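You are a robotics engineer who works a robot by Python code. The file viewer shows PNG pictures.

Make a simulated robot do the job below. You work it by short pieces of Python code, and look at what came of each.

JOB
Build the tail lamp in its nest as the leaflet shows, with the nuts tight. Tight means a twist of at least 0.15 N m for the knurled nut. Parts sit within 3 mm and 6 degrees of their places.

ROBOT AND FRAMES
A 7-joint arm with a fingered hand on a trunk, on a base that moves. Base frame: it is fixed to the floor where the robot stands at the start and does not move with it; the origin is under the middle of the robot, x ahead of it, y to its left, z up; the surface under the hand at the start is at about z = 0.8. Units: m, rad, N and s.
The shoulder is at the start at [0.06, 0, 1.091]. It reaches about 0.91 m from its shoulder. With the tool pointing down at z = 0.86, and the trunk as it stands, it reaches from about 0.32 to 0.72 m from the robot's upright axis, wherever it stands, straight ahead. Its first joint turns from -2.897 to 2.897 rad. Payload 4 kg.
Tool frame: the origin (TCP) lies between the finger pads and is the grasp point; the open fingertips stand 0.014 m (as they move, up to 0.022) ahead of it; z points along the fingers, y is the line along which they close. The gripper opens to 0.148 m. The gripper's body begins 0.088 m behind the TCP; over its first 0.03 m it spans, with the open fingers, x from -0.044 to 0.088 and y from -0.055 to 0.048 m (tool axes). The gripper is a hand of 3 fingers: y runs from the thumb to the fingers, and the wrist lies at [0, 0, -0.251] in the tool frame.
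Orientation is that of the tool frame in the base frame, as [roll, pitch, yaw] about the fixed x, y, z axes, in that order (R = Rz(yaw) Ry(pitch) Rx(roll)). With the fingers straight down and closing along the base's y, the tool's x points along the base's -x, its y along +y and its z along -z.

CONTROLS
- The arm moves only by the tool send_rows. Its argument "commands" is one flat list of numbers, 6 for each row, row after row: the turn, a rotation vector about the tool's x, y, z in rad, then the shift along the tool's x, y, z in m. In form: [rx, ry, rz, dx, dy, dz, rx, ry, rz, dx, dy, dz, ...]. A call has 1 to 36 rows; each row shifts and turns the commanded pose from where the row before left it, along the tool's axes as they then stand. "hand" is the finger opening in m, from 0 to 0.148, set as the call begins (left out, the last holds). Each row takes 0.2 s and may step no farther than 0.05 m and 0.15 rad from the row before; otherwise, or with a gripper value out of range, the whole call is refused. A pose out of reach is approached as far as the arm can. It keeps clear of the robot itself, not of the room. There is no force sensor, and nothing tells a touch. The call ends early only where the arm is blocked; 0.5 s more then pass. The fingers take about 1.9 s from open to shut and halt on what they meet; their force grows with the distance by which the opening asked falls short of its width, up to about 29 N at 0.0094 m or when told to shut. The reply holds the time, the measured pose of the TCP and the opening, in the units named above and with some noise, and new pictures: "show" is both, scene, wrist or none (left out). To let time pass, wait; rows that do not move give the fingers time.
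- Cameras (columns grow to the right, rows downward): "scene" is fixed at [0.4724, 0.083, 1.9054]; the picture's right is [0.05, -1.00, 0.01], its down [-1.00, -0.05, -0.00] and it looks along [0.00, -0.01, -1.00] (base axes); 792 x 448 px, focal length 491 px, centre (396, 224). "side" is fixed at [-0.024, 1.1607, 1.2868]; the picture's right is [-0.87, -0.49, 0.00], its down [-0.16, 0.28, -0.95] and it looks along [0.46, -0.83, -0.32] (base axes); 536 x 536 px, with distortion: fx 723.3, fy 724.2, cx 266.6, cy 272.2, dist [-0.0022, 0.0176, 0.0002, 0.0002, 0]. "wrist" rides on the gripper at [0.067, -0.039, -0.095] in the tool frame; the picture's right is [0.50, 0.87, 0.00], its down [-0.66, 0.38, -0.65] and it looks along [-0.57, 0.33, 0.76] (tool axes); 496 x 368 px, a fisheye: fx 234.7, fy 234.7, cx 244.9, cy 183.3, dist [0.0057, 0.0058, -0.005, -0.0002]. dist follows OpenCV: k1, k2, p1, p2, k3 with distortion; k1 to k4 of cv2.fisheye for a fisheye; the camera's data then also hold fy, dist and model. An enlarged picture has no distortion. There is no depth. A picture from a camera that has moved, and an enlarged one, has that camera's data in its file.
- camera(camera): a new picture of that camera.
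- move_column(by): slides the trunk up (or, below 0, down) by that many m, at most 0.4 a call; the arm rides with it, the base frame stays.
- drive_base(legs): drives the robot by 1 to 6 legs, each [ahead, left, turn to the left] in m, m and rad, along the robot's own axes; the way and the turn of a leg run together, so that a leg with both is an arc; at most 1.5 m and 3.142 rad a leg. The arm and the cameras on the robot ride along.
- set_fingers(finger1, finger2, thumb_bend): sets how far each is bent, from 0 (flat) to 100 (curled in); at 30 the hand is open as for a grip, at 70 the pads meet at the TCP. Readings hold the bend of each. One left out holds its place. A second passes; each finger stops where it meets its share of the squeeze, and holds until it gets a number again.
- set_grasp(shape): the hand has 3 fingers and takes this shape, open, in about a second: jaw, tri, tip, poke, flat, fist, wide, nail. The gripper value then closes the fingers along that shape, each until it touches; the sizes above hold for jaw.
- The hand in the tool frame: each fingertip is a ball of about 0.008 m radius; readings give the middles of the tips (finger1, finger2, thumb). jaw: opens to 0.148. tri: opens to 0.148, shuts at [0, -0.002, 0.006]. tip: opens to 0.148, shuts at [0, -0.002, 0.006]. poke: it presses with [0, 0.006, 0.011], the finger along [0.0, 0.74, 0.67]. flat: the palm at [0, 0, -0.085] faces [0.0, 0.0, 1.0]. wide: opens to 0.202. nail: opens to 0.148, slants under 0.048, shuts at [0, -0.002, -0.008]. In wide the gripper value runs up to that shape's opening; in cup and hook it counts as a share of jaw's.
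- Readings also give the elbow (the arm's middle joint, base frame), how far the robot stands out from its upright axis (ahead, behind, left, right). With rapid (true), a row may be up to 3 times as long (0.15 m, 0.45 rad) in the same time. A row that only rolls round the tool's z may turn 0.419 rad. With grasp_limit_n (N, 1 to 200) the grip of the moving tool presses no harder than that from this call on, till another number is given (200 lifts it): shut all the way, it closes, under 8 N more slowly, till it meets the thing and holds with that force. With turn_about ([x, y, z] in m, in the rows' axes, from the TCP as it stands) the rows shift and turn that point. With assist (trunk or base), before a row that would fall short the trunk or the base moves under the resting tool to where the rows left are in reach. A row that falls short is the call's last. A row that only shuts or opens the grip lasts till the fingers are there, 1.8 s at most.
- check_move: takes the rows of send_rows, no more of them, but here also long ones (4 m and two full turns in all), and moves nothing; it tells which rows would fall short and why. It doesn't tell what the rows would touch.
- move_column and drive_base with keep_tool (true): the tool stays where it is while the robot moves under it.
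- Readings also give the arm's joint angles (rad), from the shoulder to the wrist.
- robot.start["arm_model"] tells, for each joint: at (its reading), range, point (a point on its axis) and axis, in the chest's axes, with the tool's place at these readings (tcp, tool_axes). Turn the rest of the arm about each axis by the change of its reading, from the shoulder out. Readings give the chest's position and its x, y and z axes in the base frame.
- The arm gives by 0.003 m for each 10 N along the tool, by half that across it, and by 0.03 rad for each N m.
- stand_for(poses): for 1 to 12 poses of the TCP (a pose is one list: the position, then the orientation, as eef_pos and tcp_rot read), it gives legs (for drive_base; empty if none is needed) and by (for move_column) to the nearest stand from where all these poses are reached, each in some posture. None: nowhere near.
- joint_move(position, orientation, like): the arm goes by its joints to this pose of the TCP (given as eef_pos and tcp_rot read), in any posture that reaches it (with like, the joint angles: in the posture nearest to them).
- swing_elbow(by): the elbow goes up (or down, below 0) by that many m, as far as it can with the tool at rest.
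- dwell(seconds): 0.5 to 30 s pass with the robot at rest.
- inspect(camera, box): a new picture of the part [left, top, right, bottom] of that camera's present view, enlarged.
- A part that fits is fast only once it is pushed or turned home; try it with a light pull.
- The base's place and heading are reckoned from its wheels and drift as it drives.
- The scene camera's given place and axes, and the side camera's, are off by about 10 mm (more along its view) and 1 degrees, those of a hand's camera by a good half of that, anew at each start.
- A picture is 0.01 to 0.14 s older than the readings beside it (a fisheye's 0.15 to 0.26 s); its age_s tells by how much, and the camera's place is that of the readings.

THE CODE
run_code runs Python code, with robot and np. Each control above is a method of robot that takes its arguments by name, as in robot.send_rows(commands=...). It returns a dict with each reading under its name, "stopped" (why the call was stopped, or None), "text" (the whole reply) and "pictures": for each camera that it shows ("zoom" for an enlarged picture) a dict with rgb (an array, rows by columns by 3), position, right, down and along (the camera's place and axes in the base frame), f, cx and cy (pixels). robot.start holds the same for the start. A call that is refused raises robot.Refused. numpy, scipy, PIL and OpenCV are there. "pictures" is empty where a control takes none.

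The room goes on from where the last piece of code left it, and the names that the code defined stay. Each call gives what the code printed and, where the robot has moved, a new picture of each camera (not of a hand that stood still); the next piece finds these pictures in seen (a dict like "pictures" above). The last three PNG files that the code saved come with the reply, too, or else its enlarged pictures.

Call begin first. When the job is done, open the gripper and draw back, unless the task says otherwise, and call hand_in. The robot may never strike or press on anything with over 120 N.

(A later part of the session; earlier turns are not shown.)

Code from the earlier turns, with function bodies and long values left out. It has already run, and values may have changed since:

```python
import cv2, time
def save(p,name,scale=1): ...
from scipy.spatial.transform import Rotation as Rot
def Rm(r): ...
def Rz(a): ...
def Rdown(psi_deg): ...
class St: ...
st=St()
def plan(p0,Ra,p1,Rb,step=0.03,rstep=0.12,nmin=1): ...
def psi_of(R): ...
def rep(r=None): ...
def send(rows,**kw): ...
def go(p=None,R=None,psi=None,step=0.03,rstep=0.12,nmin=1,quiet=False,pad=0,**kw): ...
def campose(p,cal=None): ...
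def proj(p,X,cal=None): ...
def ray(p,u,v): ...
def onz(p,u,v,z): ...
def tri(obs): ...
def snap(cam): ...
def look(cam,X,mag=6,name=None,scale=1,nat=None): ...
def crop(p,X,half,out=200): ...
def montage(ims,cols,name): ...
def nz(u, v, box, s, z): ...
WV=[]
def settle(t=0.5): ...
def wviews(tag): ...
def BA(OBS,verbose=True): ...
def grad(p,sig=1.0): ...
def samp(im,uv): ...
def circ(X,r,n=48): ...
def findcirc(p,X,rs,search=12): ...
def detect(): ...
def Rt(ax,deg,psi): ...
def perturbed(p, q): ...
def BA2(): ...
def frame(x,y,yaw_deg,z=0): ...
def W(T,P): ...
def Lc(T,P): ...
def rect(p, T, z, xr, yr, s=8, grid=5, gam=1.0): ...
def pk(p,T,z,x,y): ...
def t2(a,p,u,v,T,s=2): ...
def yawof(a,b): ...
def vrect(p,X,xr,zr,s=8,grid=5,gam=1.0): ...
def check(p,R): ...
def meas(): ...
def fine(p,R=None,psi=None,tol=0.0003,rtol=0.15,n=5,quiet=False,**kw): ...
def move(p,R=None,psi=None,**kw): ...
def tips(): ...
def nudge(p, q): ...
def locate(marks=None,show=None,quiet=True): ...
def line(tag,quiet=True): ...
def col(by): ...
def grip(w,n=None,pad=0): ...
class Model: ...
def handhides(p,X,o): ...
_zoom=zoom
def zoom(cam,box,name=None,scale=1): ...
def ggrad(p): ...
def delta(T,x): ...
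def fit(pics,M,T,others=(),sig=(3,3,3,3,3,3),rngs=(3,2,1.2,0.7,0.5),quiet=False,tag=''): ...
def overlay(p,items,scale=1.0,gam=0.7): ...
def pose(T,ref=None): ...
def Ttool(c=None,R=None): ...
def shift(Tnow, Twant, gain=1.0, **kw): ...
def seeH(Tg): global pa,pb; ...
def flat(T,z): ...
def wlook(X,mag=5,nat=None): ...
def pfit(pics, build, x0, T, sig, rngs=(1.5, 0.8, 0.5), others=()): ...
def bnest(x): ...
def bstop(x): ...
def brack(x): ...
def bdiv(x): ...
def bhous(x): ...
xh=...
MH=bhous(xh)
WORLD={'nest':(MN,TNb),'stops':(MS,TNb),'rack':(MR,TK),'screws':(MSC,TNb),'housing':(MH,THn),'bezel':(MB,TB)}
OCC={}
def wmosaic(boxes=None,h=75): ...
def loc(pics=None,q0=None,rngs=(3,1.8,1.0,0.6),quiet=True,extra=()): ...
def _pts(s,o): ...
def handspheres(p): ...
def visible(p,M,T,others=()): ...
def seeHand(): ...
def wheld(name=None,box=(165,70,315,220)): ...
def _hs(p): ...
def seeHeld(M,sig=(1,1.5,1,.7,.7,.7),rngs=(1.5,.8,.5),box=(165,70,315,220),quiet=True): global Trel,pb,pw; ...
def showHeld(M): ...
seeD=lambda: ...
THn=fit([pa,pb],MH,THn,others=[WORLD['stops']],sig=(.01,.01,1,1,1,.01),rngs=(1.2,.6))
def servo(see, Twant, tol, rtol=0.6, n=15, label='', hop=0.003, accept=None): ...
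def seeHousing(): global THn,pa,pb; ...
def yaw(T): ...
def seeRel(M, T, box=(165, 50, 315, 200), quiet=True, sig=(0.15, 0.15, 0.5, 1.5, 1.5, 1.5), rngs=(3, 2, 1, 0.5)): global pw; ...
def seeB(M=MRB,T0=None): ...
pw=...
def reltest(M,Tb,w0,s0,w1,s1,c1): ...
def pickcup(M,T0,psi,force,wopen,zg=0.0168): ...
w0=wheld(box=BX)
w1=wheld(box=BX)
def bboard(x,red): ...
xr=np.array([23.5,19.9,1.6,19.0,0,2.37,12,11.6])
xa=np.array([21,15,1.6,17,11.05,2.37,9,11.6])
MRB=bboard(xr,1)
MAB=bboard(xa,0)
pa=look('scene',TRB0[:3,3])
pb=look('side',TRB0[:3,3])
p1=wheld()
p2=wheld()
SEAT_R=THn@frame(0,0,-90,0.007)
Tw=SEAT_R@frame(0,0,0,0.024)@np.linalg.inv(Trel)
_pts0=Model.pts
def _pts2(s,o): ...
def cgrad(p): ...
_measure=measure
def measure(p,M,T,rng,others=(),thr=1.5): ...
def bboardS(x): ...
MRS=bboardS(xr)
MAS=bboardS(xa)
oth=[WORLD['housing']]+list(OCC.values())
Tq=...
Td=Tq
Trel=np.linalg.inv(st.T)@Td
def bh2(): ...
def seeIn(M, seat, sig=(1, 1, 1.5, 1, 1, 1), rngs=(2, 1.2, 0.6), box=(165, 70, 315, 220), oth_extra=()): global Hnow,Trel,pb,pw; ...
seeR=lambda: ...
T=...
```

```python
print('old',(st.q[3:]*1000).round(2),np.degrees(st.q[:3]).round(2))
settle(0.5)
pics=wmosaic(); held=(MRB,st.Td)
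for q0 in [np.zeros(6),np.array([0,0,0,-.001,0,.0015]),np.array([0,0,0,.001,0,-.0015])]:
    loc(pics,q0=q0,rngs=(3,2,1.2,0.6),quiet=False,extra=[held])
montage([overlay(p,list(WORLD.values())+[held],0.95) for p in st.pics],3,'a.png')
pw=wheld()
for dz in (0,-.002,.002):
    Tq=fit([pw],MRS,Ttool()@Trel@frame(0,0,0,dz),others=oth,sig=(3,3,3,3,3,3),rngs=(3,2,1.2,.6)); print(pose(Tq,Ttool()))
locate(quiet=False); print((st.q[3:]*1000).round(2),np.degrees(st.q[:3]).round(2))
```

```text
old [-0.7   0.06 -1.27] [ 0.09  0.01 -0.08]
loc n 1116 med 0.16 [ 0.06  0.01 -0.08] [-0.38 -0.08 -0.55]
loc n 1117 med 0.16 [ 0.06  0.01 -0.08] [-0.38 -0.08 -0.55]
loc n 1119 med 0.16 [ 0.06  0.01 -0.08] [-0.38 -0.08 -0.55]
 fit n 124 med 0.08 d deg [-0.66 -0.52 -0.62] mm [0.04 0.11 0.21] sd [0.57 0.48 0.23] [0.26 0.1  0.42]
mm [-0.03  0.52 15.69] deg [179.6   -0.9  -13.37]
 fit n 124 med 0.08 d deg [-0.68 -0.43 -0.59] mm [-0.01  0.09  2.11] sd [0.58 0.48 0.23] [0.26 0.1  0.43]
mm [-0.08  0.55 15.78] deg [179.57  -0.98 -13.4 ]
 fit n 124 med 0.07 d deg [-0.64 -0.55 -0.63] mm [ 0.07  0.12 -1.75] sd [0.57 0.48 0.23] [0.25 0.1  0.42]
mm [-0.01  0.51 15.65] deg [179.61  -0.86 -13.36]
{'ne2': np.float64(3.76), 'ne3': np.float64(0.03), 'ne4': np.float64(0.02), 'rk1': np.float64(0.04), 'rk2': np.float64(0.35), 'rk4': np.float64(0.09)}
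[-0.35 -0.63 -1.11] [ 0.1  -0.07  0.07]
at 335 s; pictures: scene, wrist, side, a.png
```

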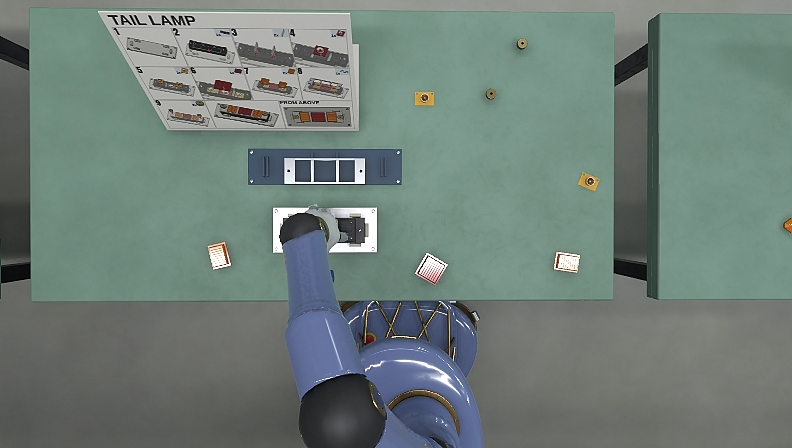

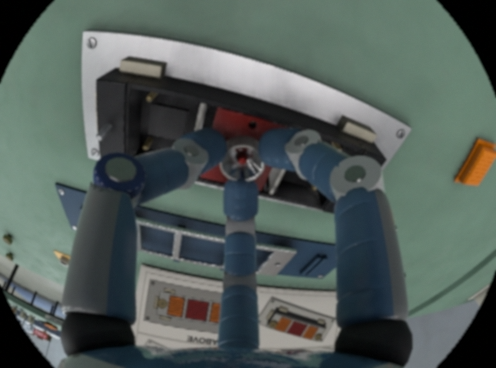

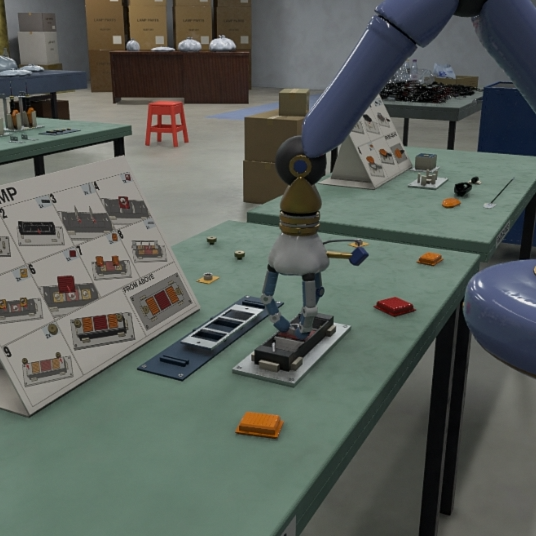

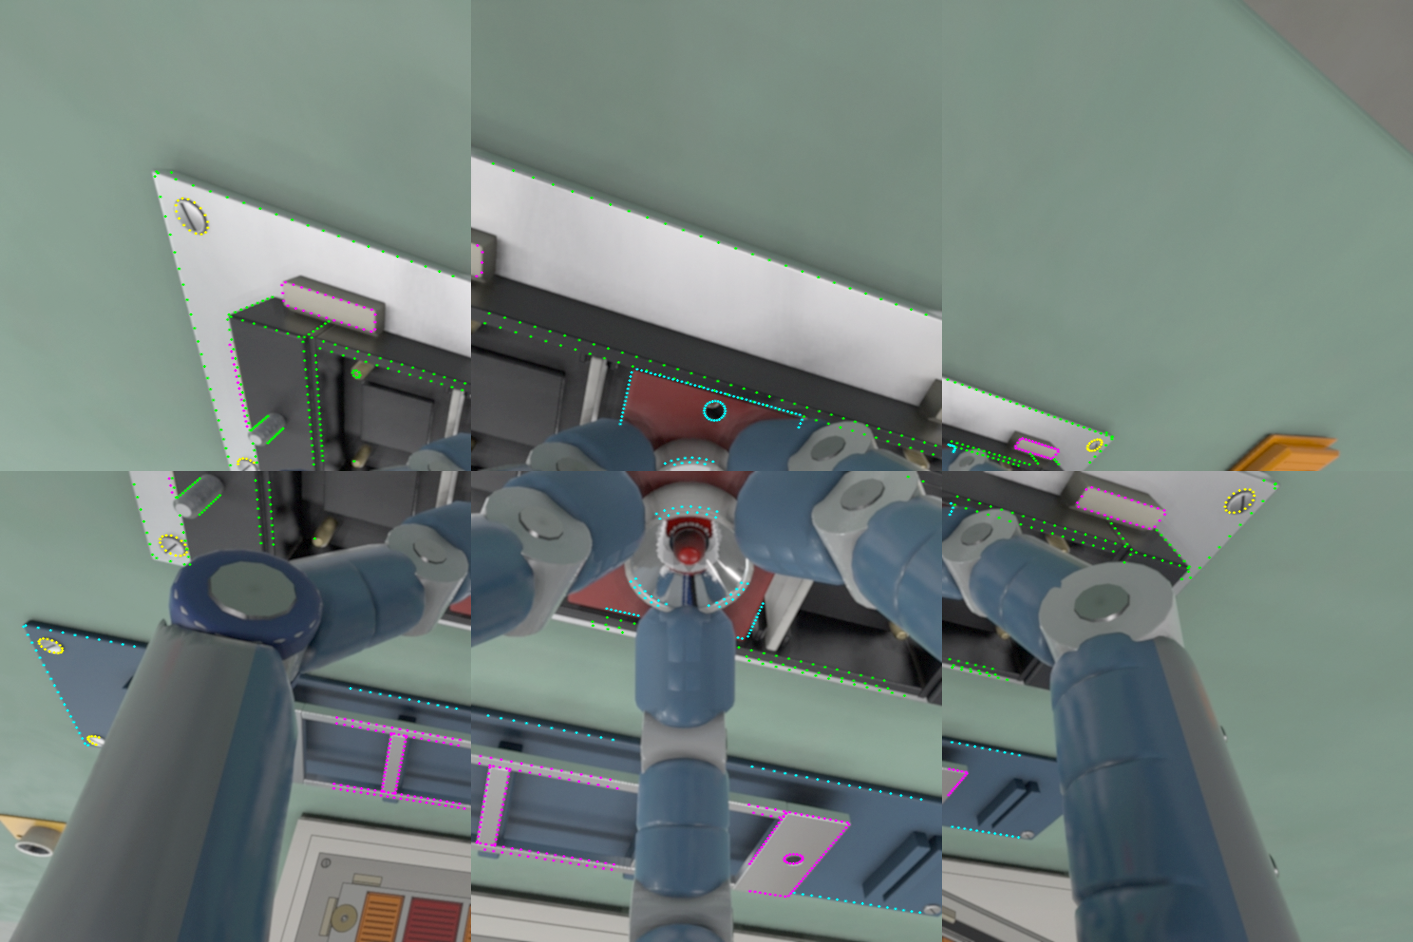

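```python
def mount(p):
    c,R=p['tcp']; return ((np.array(p['position'])-c)@R*1000).round(2)
for nm,p in dict(now=pw,p1=p1,p2=p2,w0=w0,w1=w1,cal=WV[0][2],cal2=WV[30][2]).items(): print(nm,mount(p))
for nm,p in dict(p2=p2,now=pw).items():
    Tt=Ttool(*p['tcp']); Tq=fit([p],MRS,Tt@Trel@frame(0,0,0,-.0015),sig=(1,1,3,3,3,3),rngs=(3,2,1.2,.6),others=oth if nm=='now' else ()); print(nm,pose(Tq,Tt))
    if nm=='p2': Tp2=np.linalg.inv(Tt)@Tq
def chro(p):
    im=cv2.GaussianBlur(p['rgb'].astype(np.float32),(0,0),0.7); c=(im[...,0]-im[...,2])/(im.sum(-1)+25); return np.repeat((np.clip(c,0,0.24)*1000).astype(np.uint8)[...,None],3,-1)
a=dict(pw); a['rgb']=chro(pw); b=dict(p2); b['rgb']=chro(p2)
save(np.hstack([overlay(a,[(MRS,Ttool()@Tp2)],2,1)[250:850,220:850],overlay(b,[(MRS,Ttool(*p2['tcp'])@Tp2)],2,1)[250:850,220:850]]),'a.png')
```

```text
now [ 67.66 -38.89 -94.92]
p1 [ 68.29 -38.   -93.15]
p2 [ 68.49 -38.06 -94.95]
w0 [ 65.66 -38.98 -94.71]
w1 [ 65.66 -38.98 -94.61]
cal [ 67.52 -39.9  -93.32]
cal2 [ 68.06 -38.1  -94.41]
 fit n 112 med 0.04 d deg [-0.31  0.03 -1.62] mm [-0.48 -1.42 -1.09] sd [0.49 0.58 0.23] [0.35 0.11 0.61]
p2 mm [-0.24  2.13 18.48] deg [179.92  -1.45 -12.37]
 fit n 123 med 0.10 d deg [-0.47 -0.38 -0.6 ] mm [-0.03  0.08  1.55] sd [0.51 0.43 0.23] [0.24 0.1  0.4 ]
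now mm [-0.1   0.56 15.85] deg [179.79  -1.04 -13.39]
at 335 s; pictures: a.png
```

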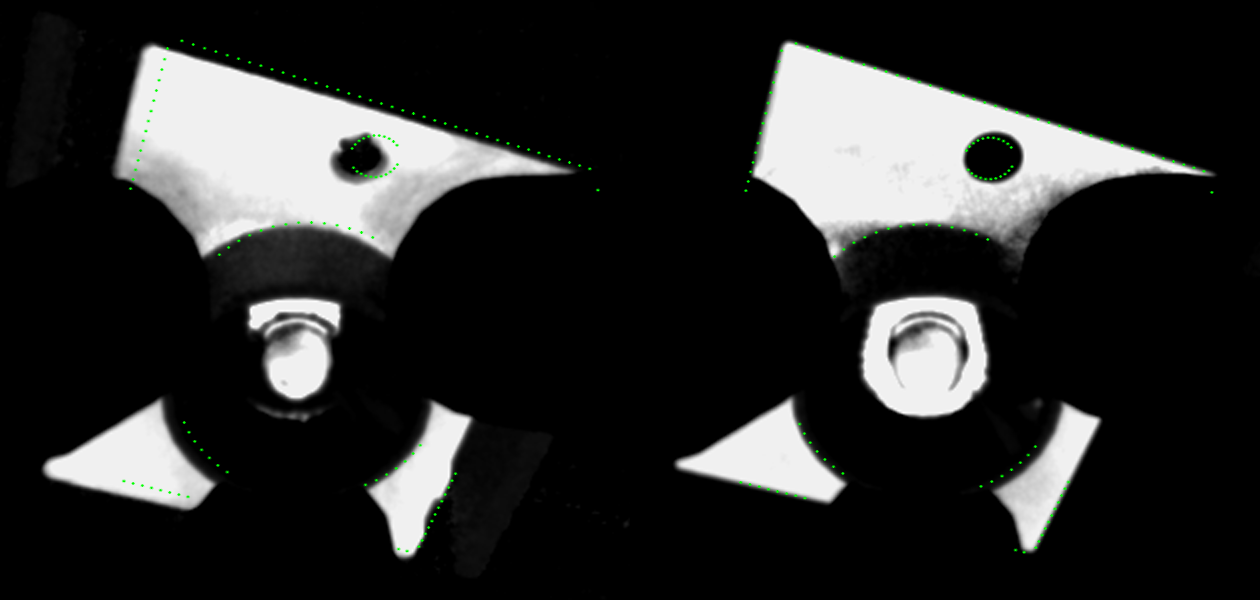

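```python
seen_=[p for t,n,p in WV]
U={}
for p in seen_+[pw,p1,p2,w0]: U[tuple(np.round(p['tcp'][0],3))]=p
ms=np.array([mount(p) for p in U.values()]); print(ms.mean(0),ms.std(0),len(ms))
MOUNT=np.array([0.0672,-0.0388,-0.095])
def _R(p): campose(p); return p['_R']
RMT=Rot.from_matrix([p['tcp'][1].T@_R(p) for p in U.values() if 'tips' not in p or True]).mean().as_matrix()
def zoom(cam,box,name=None,scale=1):
    p=_zoom(cam,box,name,scale); p['tips']=np.array(st.r['fingertips'])
    if cam=='wrist':
        R=_R(p)@RMT.T; p['tcp']=(np.array(p['position'])-R@MOUNT,R); st.camT=Ttool(*p['tcp'])
    return p
_loc=loc
def loc(pics=None,**kw):
    _loc(pics,**kw); c,Q=st.pics[0]['tcp']; q=st.q
    st.T=Ttool(c+q[3:],Rot.from_rotvec(q[:3]).as_matrix()@Q); return st.T
def seeRel(M,T,box=(165,50,315,200),quiet=True,sig=(.15,.15,.5,1.5,1.5,1.5),rngs=(3,2,1,.5)):
    global pw
    pw=wheld(box=box); Ta=fit([pw],M,T,sig=sig,rngs=rngs,quiet=quiet); st.Ta=Ta
    return T@np.linalg.inv(Ta)@Ttool(*pw['tcp'])
def lgrad(p):
    if '_lg' not in p:
        im=cv2.GaussianBlur(p['rgb'].astype(np.float32),(0,0),0.9); c=(im[...,0]-im[...,2])*2
        p['_lg']=(cv2.Sobel(c,cv2.CV_32F,1,0,ksize=3)/8,cv2.Sobel(c,cv2.CV_32F,0,1,ksize=3)/8)
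    return p['_lg']
def measure(p,M,T,rng,others=(),thr=1.5):
    if getattr(M,'sil',False):
        pp=dict(p); pp['_gg']=cgrad(p) if rng>0.65 else lgrad(p); return _measure(pp,M,T,rng,others,8 if rng>0.65 else 3)
    return _measure(p,M,T,rng,others,thr)
def seeIn(M,sig=(1,1,1.5,1,1,1),rngs=(2,1.2,.6,.45),box=(165,70,315,220),verbose=True):
    global Trel,pw,pb,Hnow
    settle(0.5); pics=wmosaic()
    held=(getattr(M,'solid',M),st.camT@Trel)
    T=loc(pics,rngs=(2.5,1.2,0.6),extra=[held]); held=(held[0],T@Trel)
    pw=perturbed(wheld(box=box),st.q); pb=look('side',T[:3,3]-[0,0,.012],6)
    Hnow=fit(st.pics+[pw,pb],MH,WORLD['housing'][1],others=[WORLD['stops'],held]+list(OCC.values()),sig=(.01,.01,.3,.5,.5,.01),rngs=(1,.5),quiet=True); WORLD['housing']=(MH,Hnow)
    Td=fit([pw,pb],M,T@Trel,others=[WORLD['housing'],WORLD['stops']]+list(OCC.values()),sig=sig,rngs=rngs,quiet=True); Trel=np.linalg.inv(T)@Td; st.Td=Td
    if verbose: print('      housing',(Lc(THn,Hnow[:3,3])[:2]*1000).round(2),'rel',pose(Trel),'tips',tips())
    return THn@np.linalg.inv(Hnow)@Td
R_=_R(p2)@RMT.T; Tt=Ttool(np.array(p2['position'])-R_@MOUNT,R_); Tq=fit([p2],MRS,Ttool(*p2['tcp'])@Tp2,sig=(1,1,3,3,3,3),rngs=(1.2,.6,.45)); Trel=np.linalg.inv(Tt)@Tq; print(pose(Trel))
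seeR=lambda: seeIn(MRS)
for i in range(2):
    T=seeR(); print(pose(T,SEAT_R))
showHeld(MRS)
```

```text
[ 67.1421 -38.8937 -94.6395] [1.1595 0.8383 0.6876] 19
 fit n 111 med 0.04 d deg [ 0.92 -1.04 -0.03] mm [0.81 0.13 1.48] sd [0.42 0.46 0.18] [0.28 0.08 0.48]
mm [-0.55  0.94 17.13] deg [-179.16   -0.29  -12.27]
      housing [-0.05  0.04] rel mm [-0.67  0.84 16.77] deg [179.94  -1.24 -12.98] tips [[15.7, 9.5, 6.7], [-16.3, 9.1, 5.9], [-0.6, -17.2, 5.5]]
mm [ 0.97 -0.04 14.  ] deg [-0.05  1.36 -0.4 ]
      housing [-0.06  0.04] rel mm [-0.84  0.88 16.77] deg [179.7   -1.06 -13.03] tips [[15.7, 9.5, 6.7], [-16.3, 9.1, 5.9], [-0.6, -17.2, 5.5]]
mm [ 0.78 -0.03 14.  ] deg [-0.28  1.17 -0.35]
at 336 s; pictures: scene, wrist, side, a.png, b.png
```

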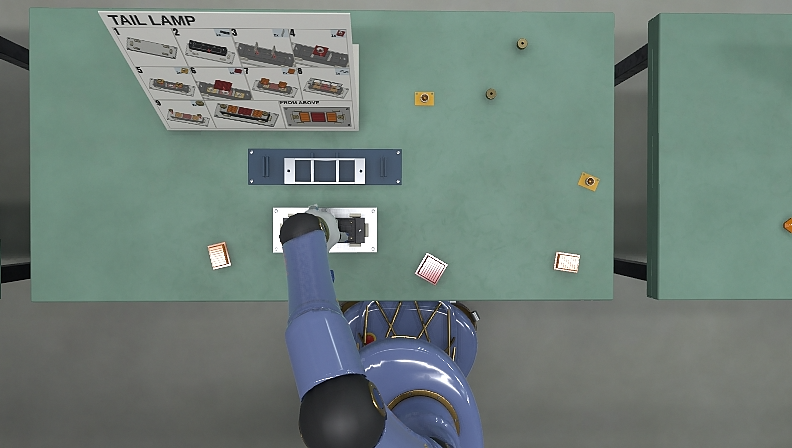

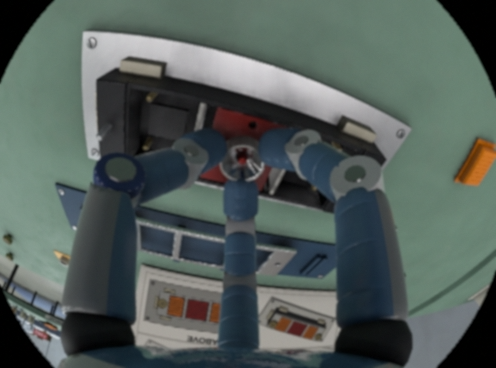

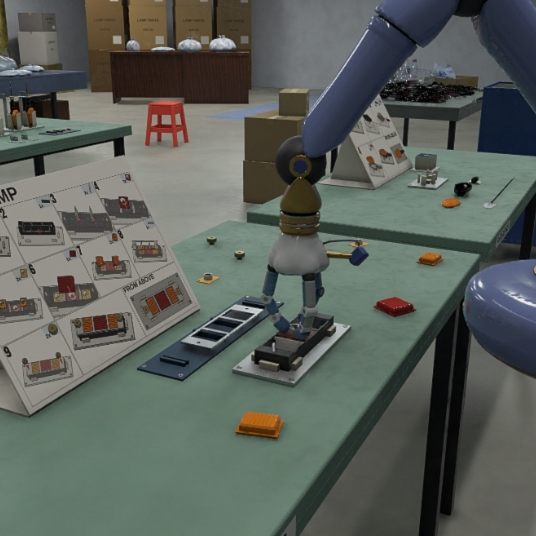

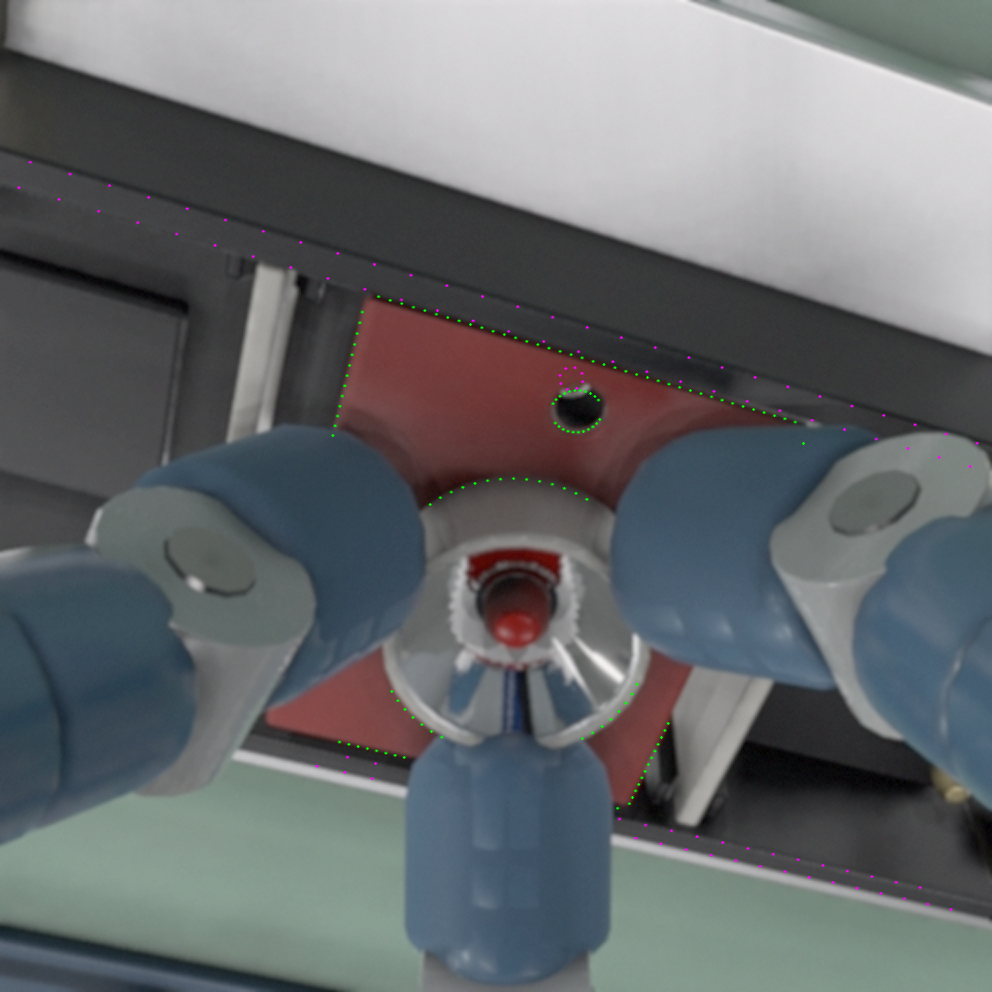

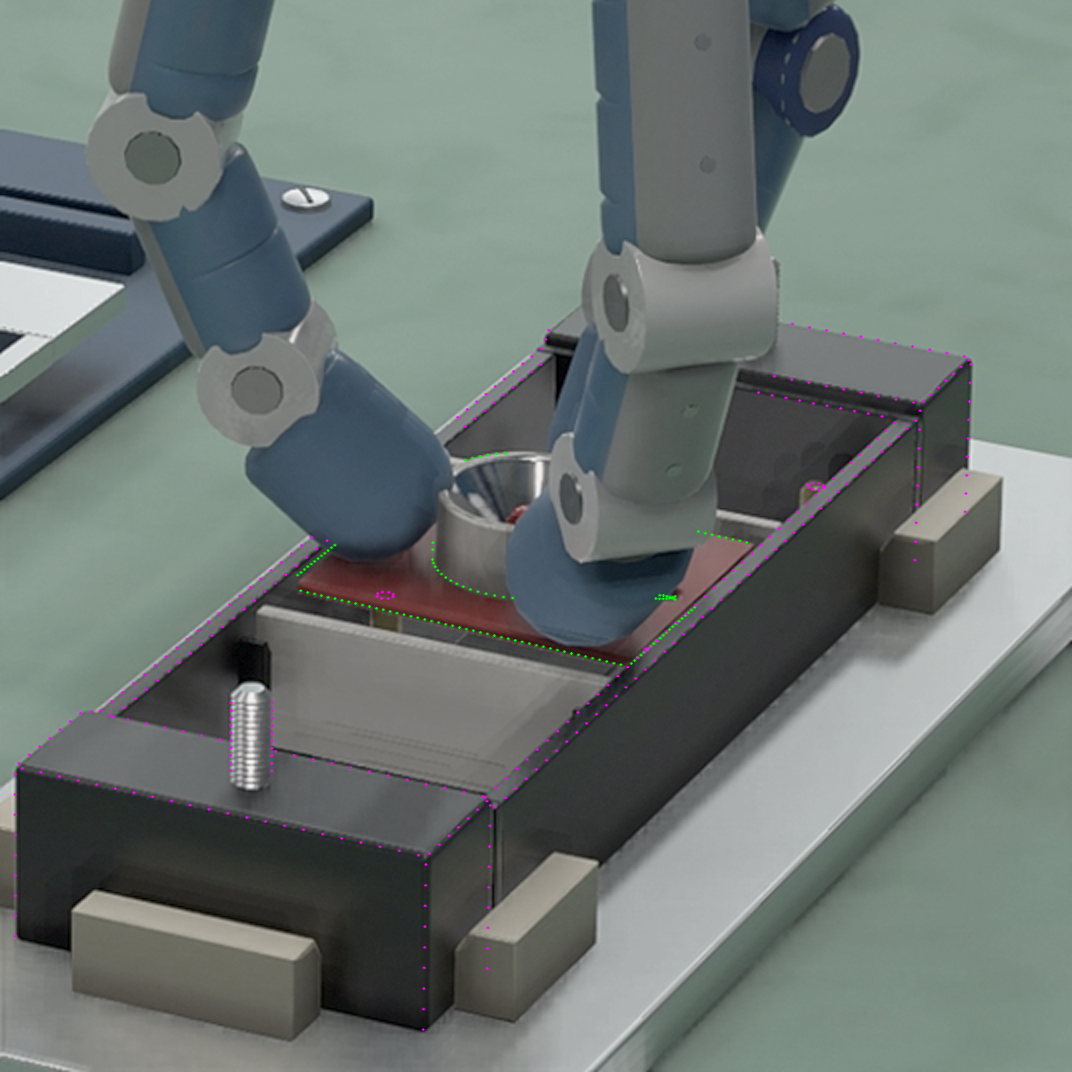

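```python
def servo(see,Twant,tol,rtol=0.6,n=15,label='',hop=0.0025,accept=None,rg=(1,1,1),first=None):
    B=[]; u=np.zeros(6); tol=np.array(tol,float)
    for i in range(n):
        T=first if (i==0 and first is not None) else see()
        E=np.linalg.inv(Twant)@T; e=E[:3,3]*1000; er=np.degrees(Rot.from_matrix(E[:3,:3]).as_rotvec())
        ok=(abs(e)<=tol).all() and (abs(er)<=rtol).all()
        if accept: ok=accept(e,er)
        print(label,i,'e mm',e.round(2),'deg',er.round(2),'OK' if ok else '')
        if ok or i==n-1: return T,ok
        x=np.concatenate([er*np.array(rg),e]); B.append(x-u)
        un=-np.mean(B[-5:],0)
        if i==0: un=np.where(abs(x)<1.5,0.6,1)*un
        if i==0 and np.linalg.norm(e)>6: B=[]
        d=un-u; d[:3]=np.where(abs(d[:3])<0.08,0,d[:3]); u=u+d
        C=Ttool(st.p,st.R)
        if np.linalg.norm(d[3:])<0.9 and hop: go(st.p+[0,0,hop],quiet=True)
        D=delta(Twant,np.concatenate([np.radians(d[:3]),d[3:]/1000]))@np.linalg.inv(Twant); N=D@C
        st.Rd=N[:3,:3]; go(N[:3,3],R=N[:3,:3],step=0.003,pad=2,quiet=True)
T,ok=servo(seeR,SEAT_R@frame(0,0,0,0.0110),[0.35,0.35,1.0],rtol=np.array([2,2,.6]),n=4,rg=(0,0,1),first=T)
showHeld(MRS)
```

```text
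0 e mm [ 0.78 -0.03  3.  ] deg [-0.28  1.17 -0.35] 
      housing [-0.06  0.04] rel mm [-0.77  1.02 16.94] deg [-179.26   -0.11  -13.58] tips [[15.7, 9.5, 6.7], [-16.3, 9.1, 5.9], [-0.6, -17.2, 5.5]]
 1 e mm [-0.03 -0.43 -0.21] deg [0.74 0.21 0.69] 
      housing [-0.07  0.02] rel mm [-0.83  0.88 16.73] deg [179.36  -0.89 -13.03] tips [[15.7, 9.5, 6.7], [-16.3, 9.1, 5.9], [-0.6, -17.2, 5.5]]
 2 e mm [-0.11  0.6   0.53] deg [-0.61  0.99 -0.37] 
      housing [-0.07  0.02] rel mm [-0.8   0.87 16.63] deg [178.65  -0.34 -13.16] tips [[15.7, 9.5, 6.7], [-16.3, 9.1, 5.9], [-0.6, -17.2, 5.5]]
 3 e mm [-0.23  0.4   0.09] deg [-1.32  0.43 -0.24]
at 340 s; pictures: scene, wrist, side, a.png, b.png
```

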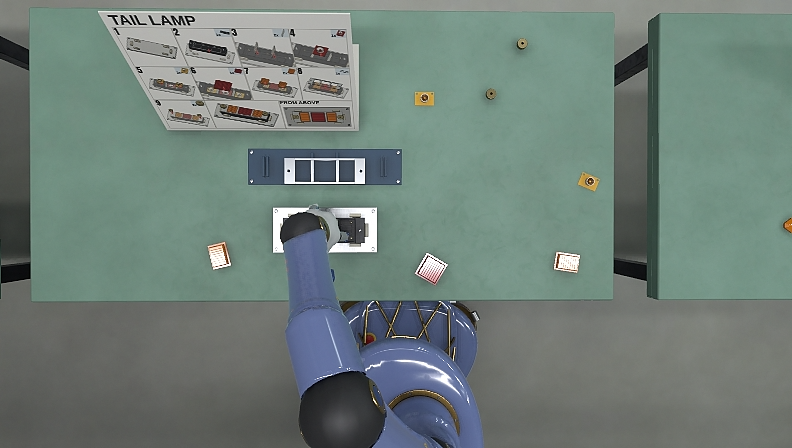

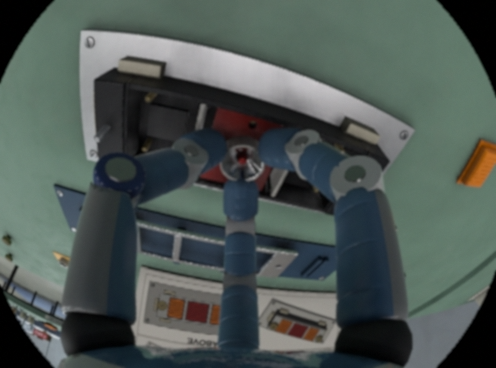

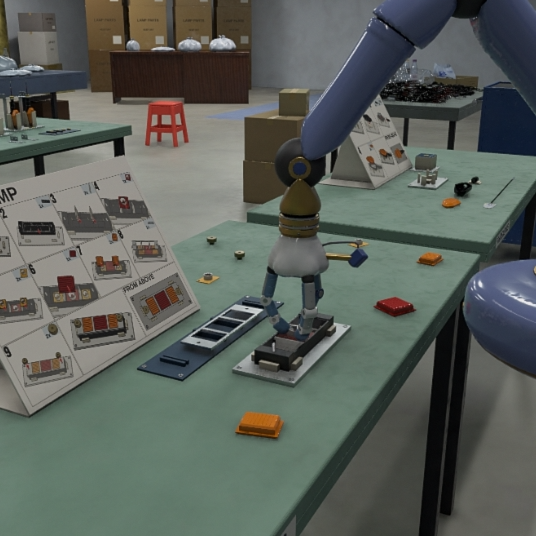

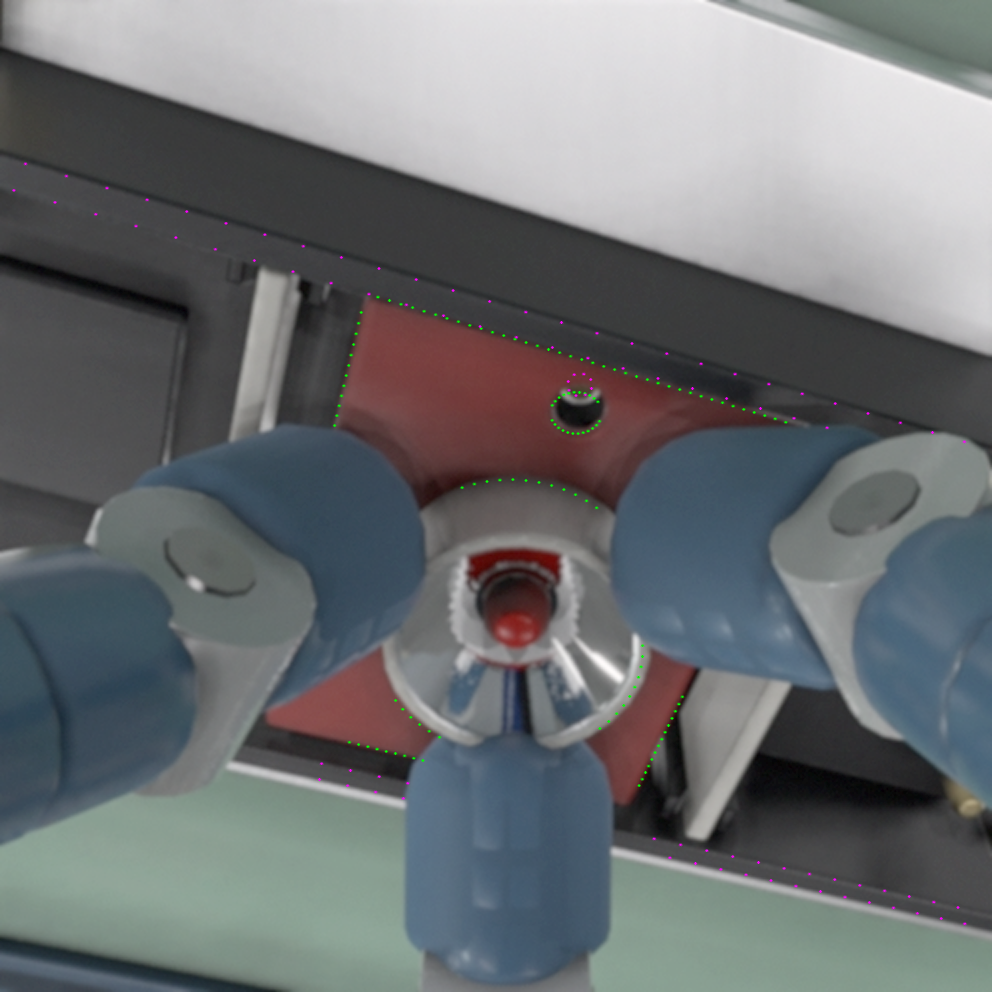

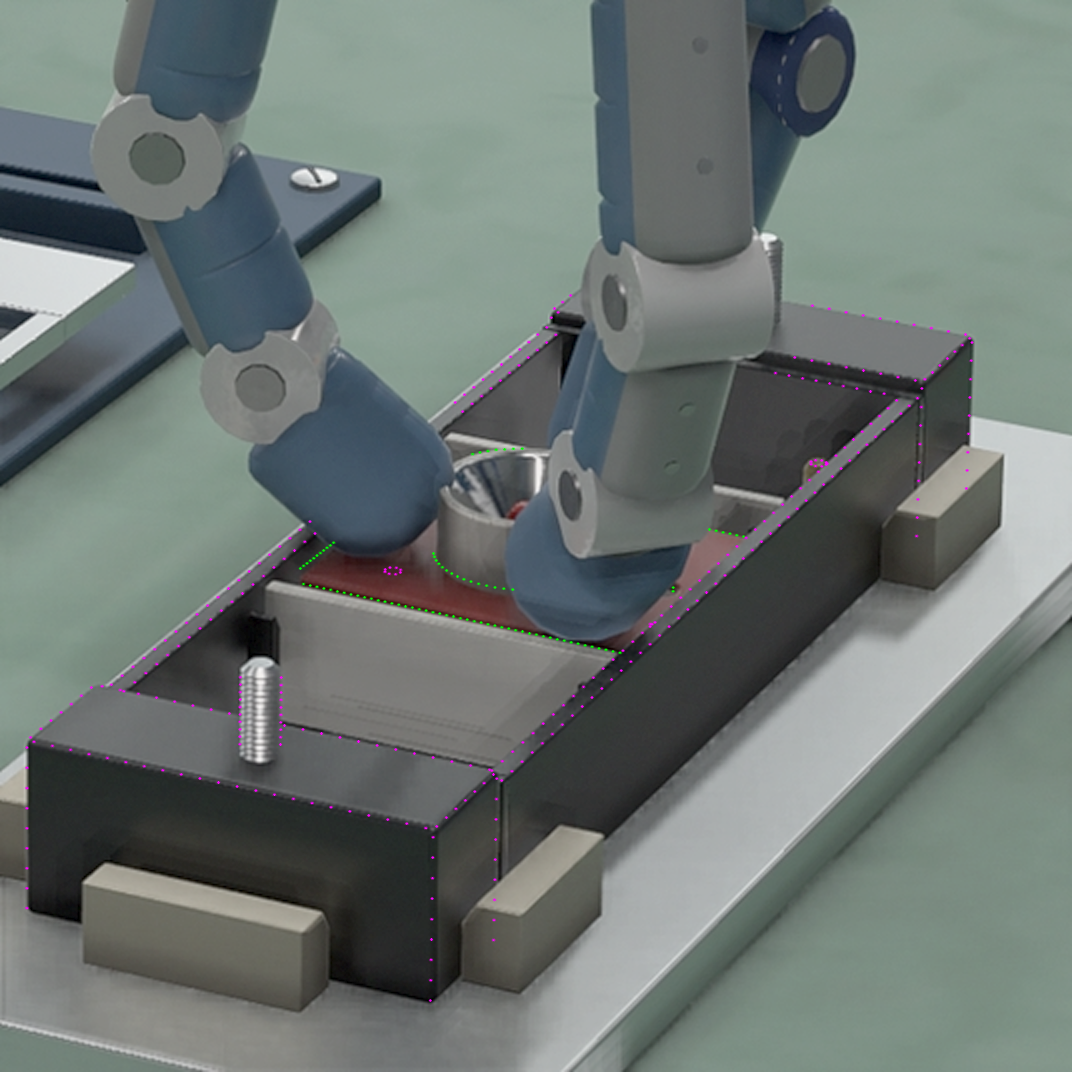

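```python
def mkT(p,e): 
    T=np.eye(4); T[:3,:3]=Rot.from_euler('xyz',e,degrees=True).as_matrix(); T[:3,3]=np.array(p)/1000; return T
Trel0=mkT([-0.75,0.9,16.8],[179.9,-0.6,-13.0])
def seeFix(M):
    global Trel
    Trel=Trel0.copy(); return seeIn(M,sig=(.15,.15,.25,.3,.3,.3),rngs=(1.2,.6,.45))
T,ok=servo(lambda:seeFix(MRS),SEAT_R@frame(0,0,0,0.0105),[0.3,0.3,0.9],rtol=np.array([2,2,.5]),n=8,rg=(0,0,1))
showHeld(MRS)
```

```text
housing [-0.06  0.02] rel mm [-0.97  1.04 17.03] deg [179.94  -0.49 -13.3 ] tips [[15.7, 9.5, 6.7], [-16.3, 9.1, 5.9], [-0.6, -17.2, 5.5]]
 0 e mm [-0.42  0.27  0.17] deg [-0.02  0.57 -0.11] 
      housing [-0.08  0.03] rel mm [-0.68  0.94 17.02] deg [-180.     -0.59  -13.36] tips [[15.7, 9.5, 6.7], [-16.3, 9.1, 5.9], [-0.6, -17.2, 5.5]]
 1 e mm [-0.51 -0.6   0.2 ] deg [ 0.02  0.71 -0.02] 
      housing [-0.07  0.02] rel mm [-0.89  0.99 16.97] deg [179.92  -0.54 -13.29] tips [[15.7, 9.5, 6.7], [-16.3, 9.1, 5.9], [-0.6, -17.2, 5.5]]
 2 e mm [-0.36  0.07  0.44] deg [-0.05  0.65 -0.1 ] 
      housing [-0.06  0.01] rel mm [-0.55  0.79 16.37] deg [179.83  -0.51 -13.06] tips [[15.7, 9.5, 6.7], [-16.3, 9.1, 5.9], [-0.6, -17.2, 5.5]]
 3 e mm [-0.1   0.45  1.03] deg [-0.15  0.63 -0.33] 
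      housing [-0.06  0.04] rel mm [-0.91  1.   17.08] deg [179.94  -0.57 -13.28] tips [[15.7, 9.5, 6.7], [-16.3, 9.1, 5.9], [-0.6, -17.2, 5.5]]
 4 e mm [-0.56 -0.22  0.14] deg [-0.51  0.65  0.38] 
      housing [-0.06  0.04] rel mm [-0.8   0.99 17.03] deg [179.97  -0.57 -13.31] tips [[15.7, 9.5, 6.7], [-16.3, 9.1, 5.9], [-0.6, -17.2, 5.5]]
 5 e mm [-0.88  0.28 -0.62] deg [-0.48  0.64  0.4 ] 
      housing [-0.06  0.04] rel mm [-0.47  0.9  17.02] deg [179.97  -0.58 -13.28] tips [[15.7, 9.5, 6.7], [-16.3, 9.1, 5.9], [-0.6, -17.2, 5.5]]
 6 e mm [-0.04 -0.05 -0.7 ] deg [-0.5   0.69  0.38] OK
at 352 s; pictures: scene, wrist, side, a.png, b.png
```

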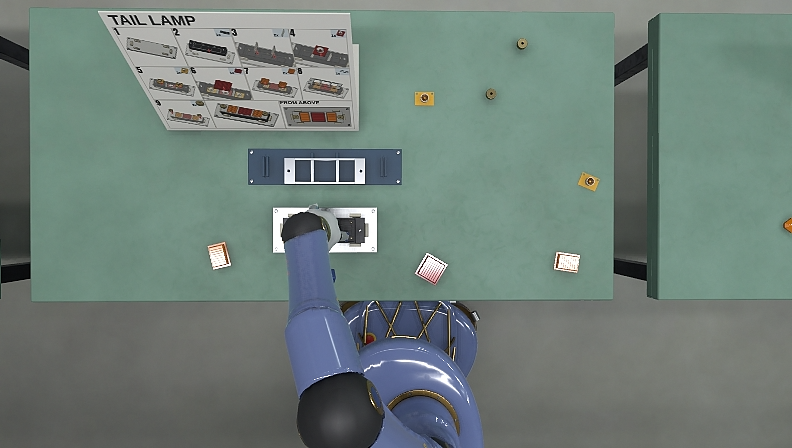

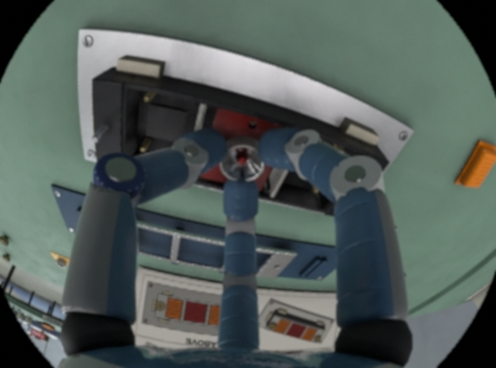

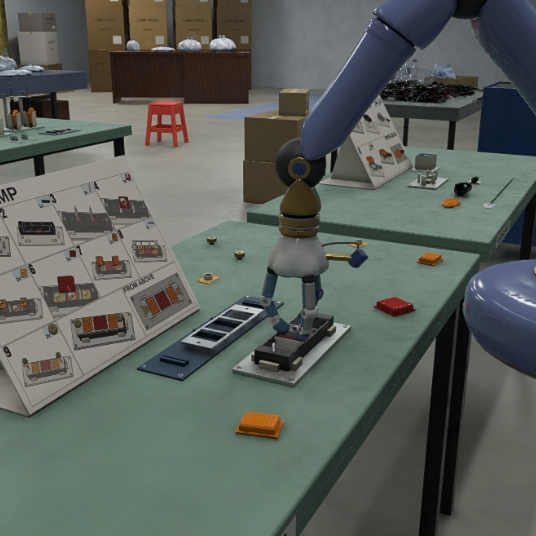

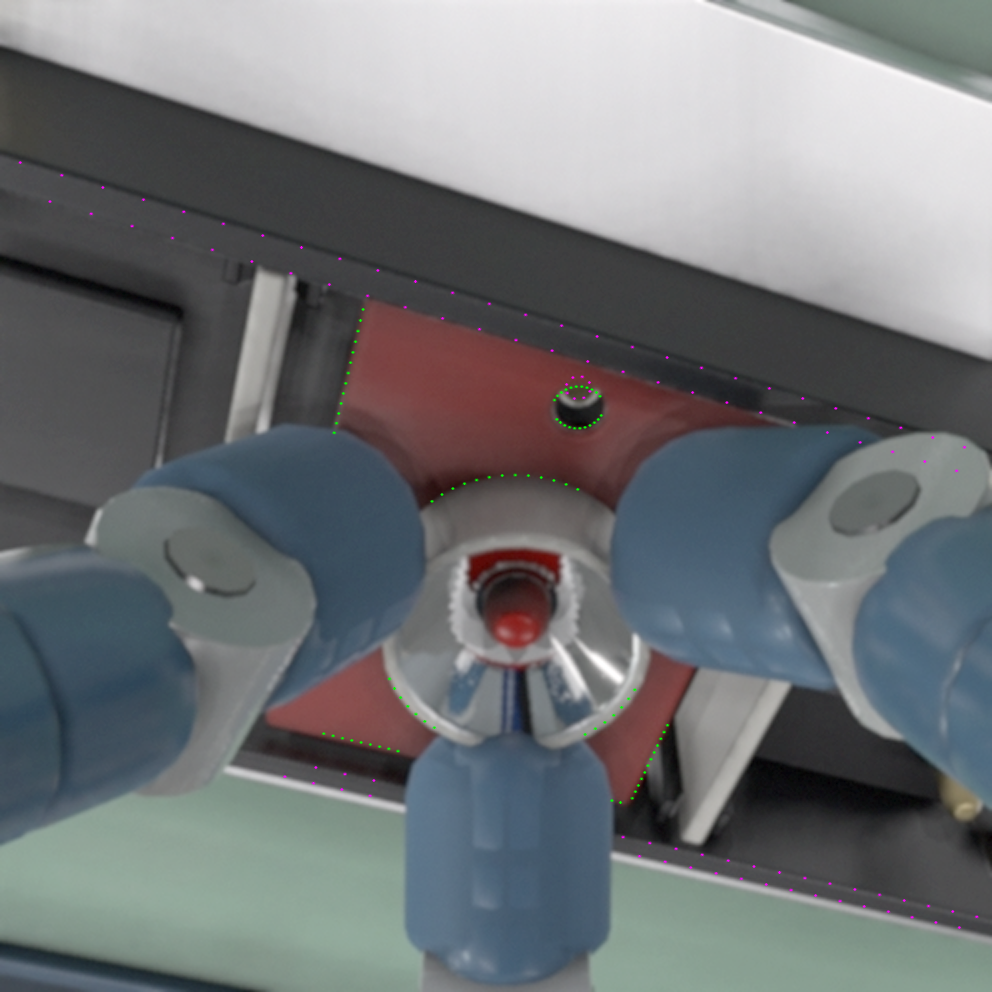

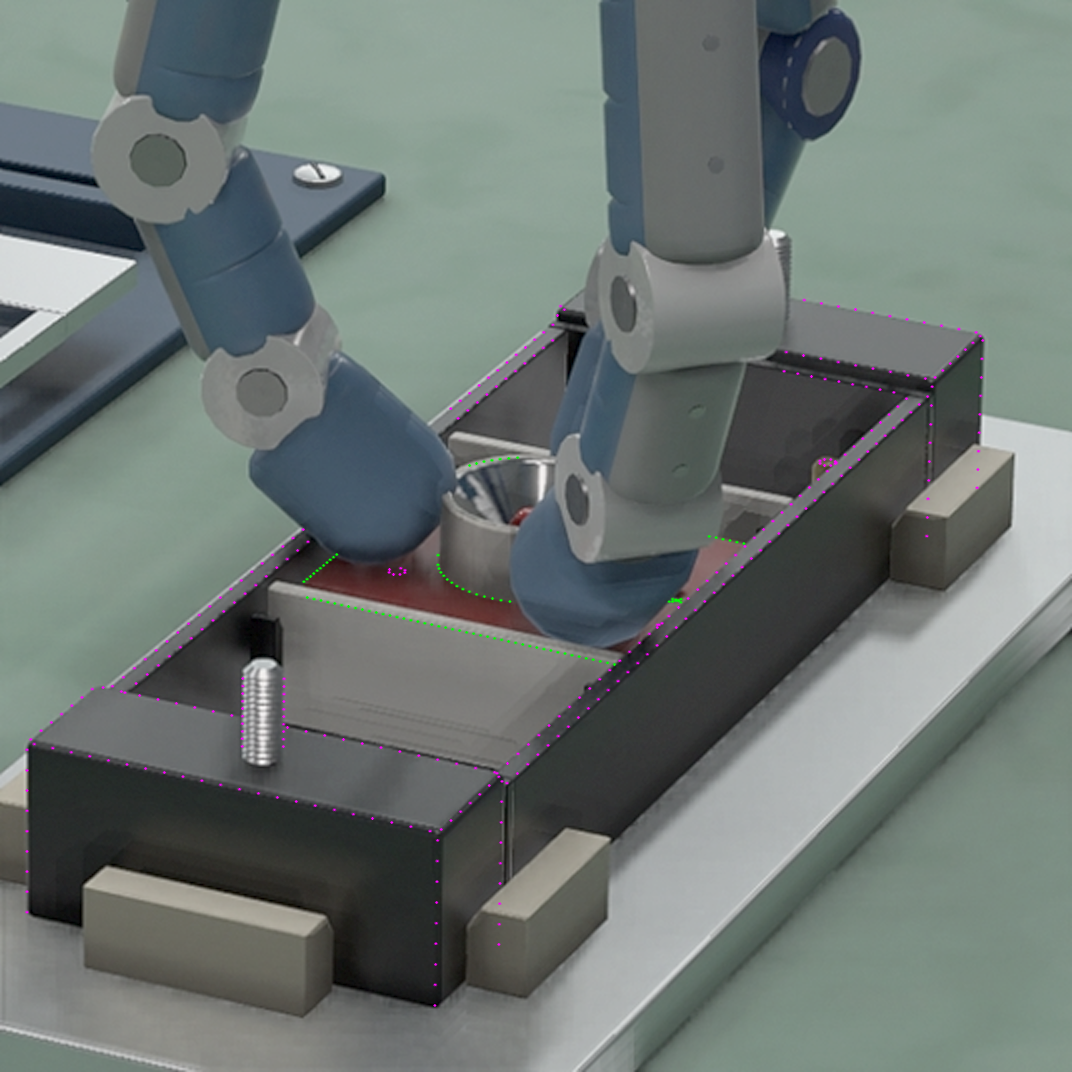

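```python
grip(0.027); settle(); print(tips()); p1=wheld()
go(st.p+[0,0,0.03],step=0.006,pad=1,quiet=True); p2=wheld()
save(np.hstack([p1['rgb'],p2['rgb']]),'a.png',1.3)
go(st.p+[0,0,0.04],quiet=True,hand=0.03)
move([0.50,-0.20,0.93],psi=-20,pad=1)
seeHousing(); save(rect(pa,THn,0.0086,(-100,100),(-40,40),7,gam=0.7,grid=0),'c.png'); save(pb,'b.png',2)
```

```text
grip t 353.1 w 0.0268 [63.0, 63.0, 63.0] [[18.0, 12.0, 6.5], [-18.1, 10.8, 5.9], [-0.4, -20.4, 5.7]]
[[18.3, 12.0, 6.3], [-18.1, 10.8, 5.9], [-0.7, -21.9, 6.0]]
t 359.4 pos [ 0.5006 -0.2026  0.9319] psi -20.26 err mm [ 0.6 -2.6  1.9] rot err deg [-0.05 -0.23 -0.26] w 0.0292 stop None
housing mm [ 0.33 -0.41  0.  ] deg [-0.    0.    0.04]
at 359 s; pictures: scene, wrist, side, a.png, c.png, b.png
```

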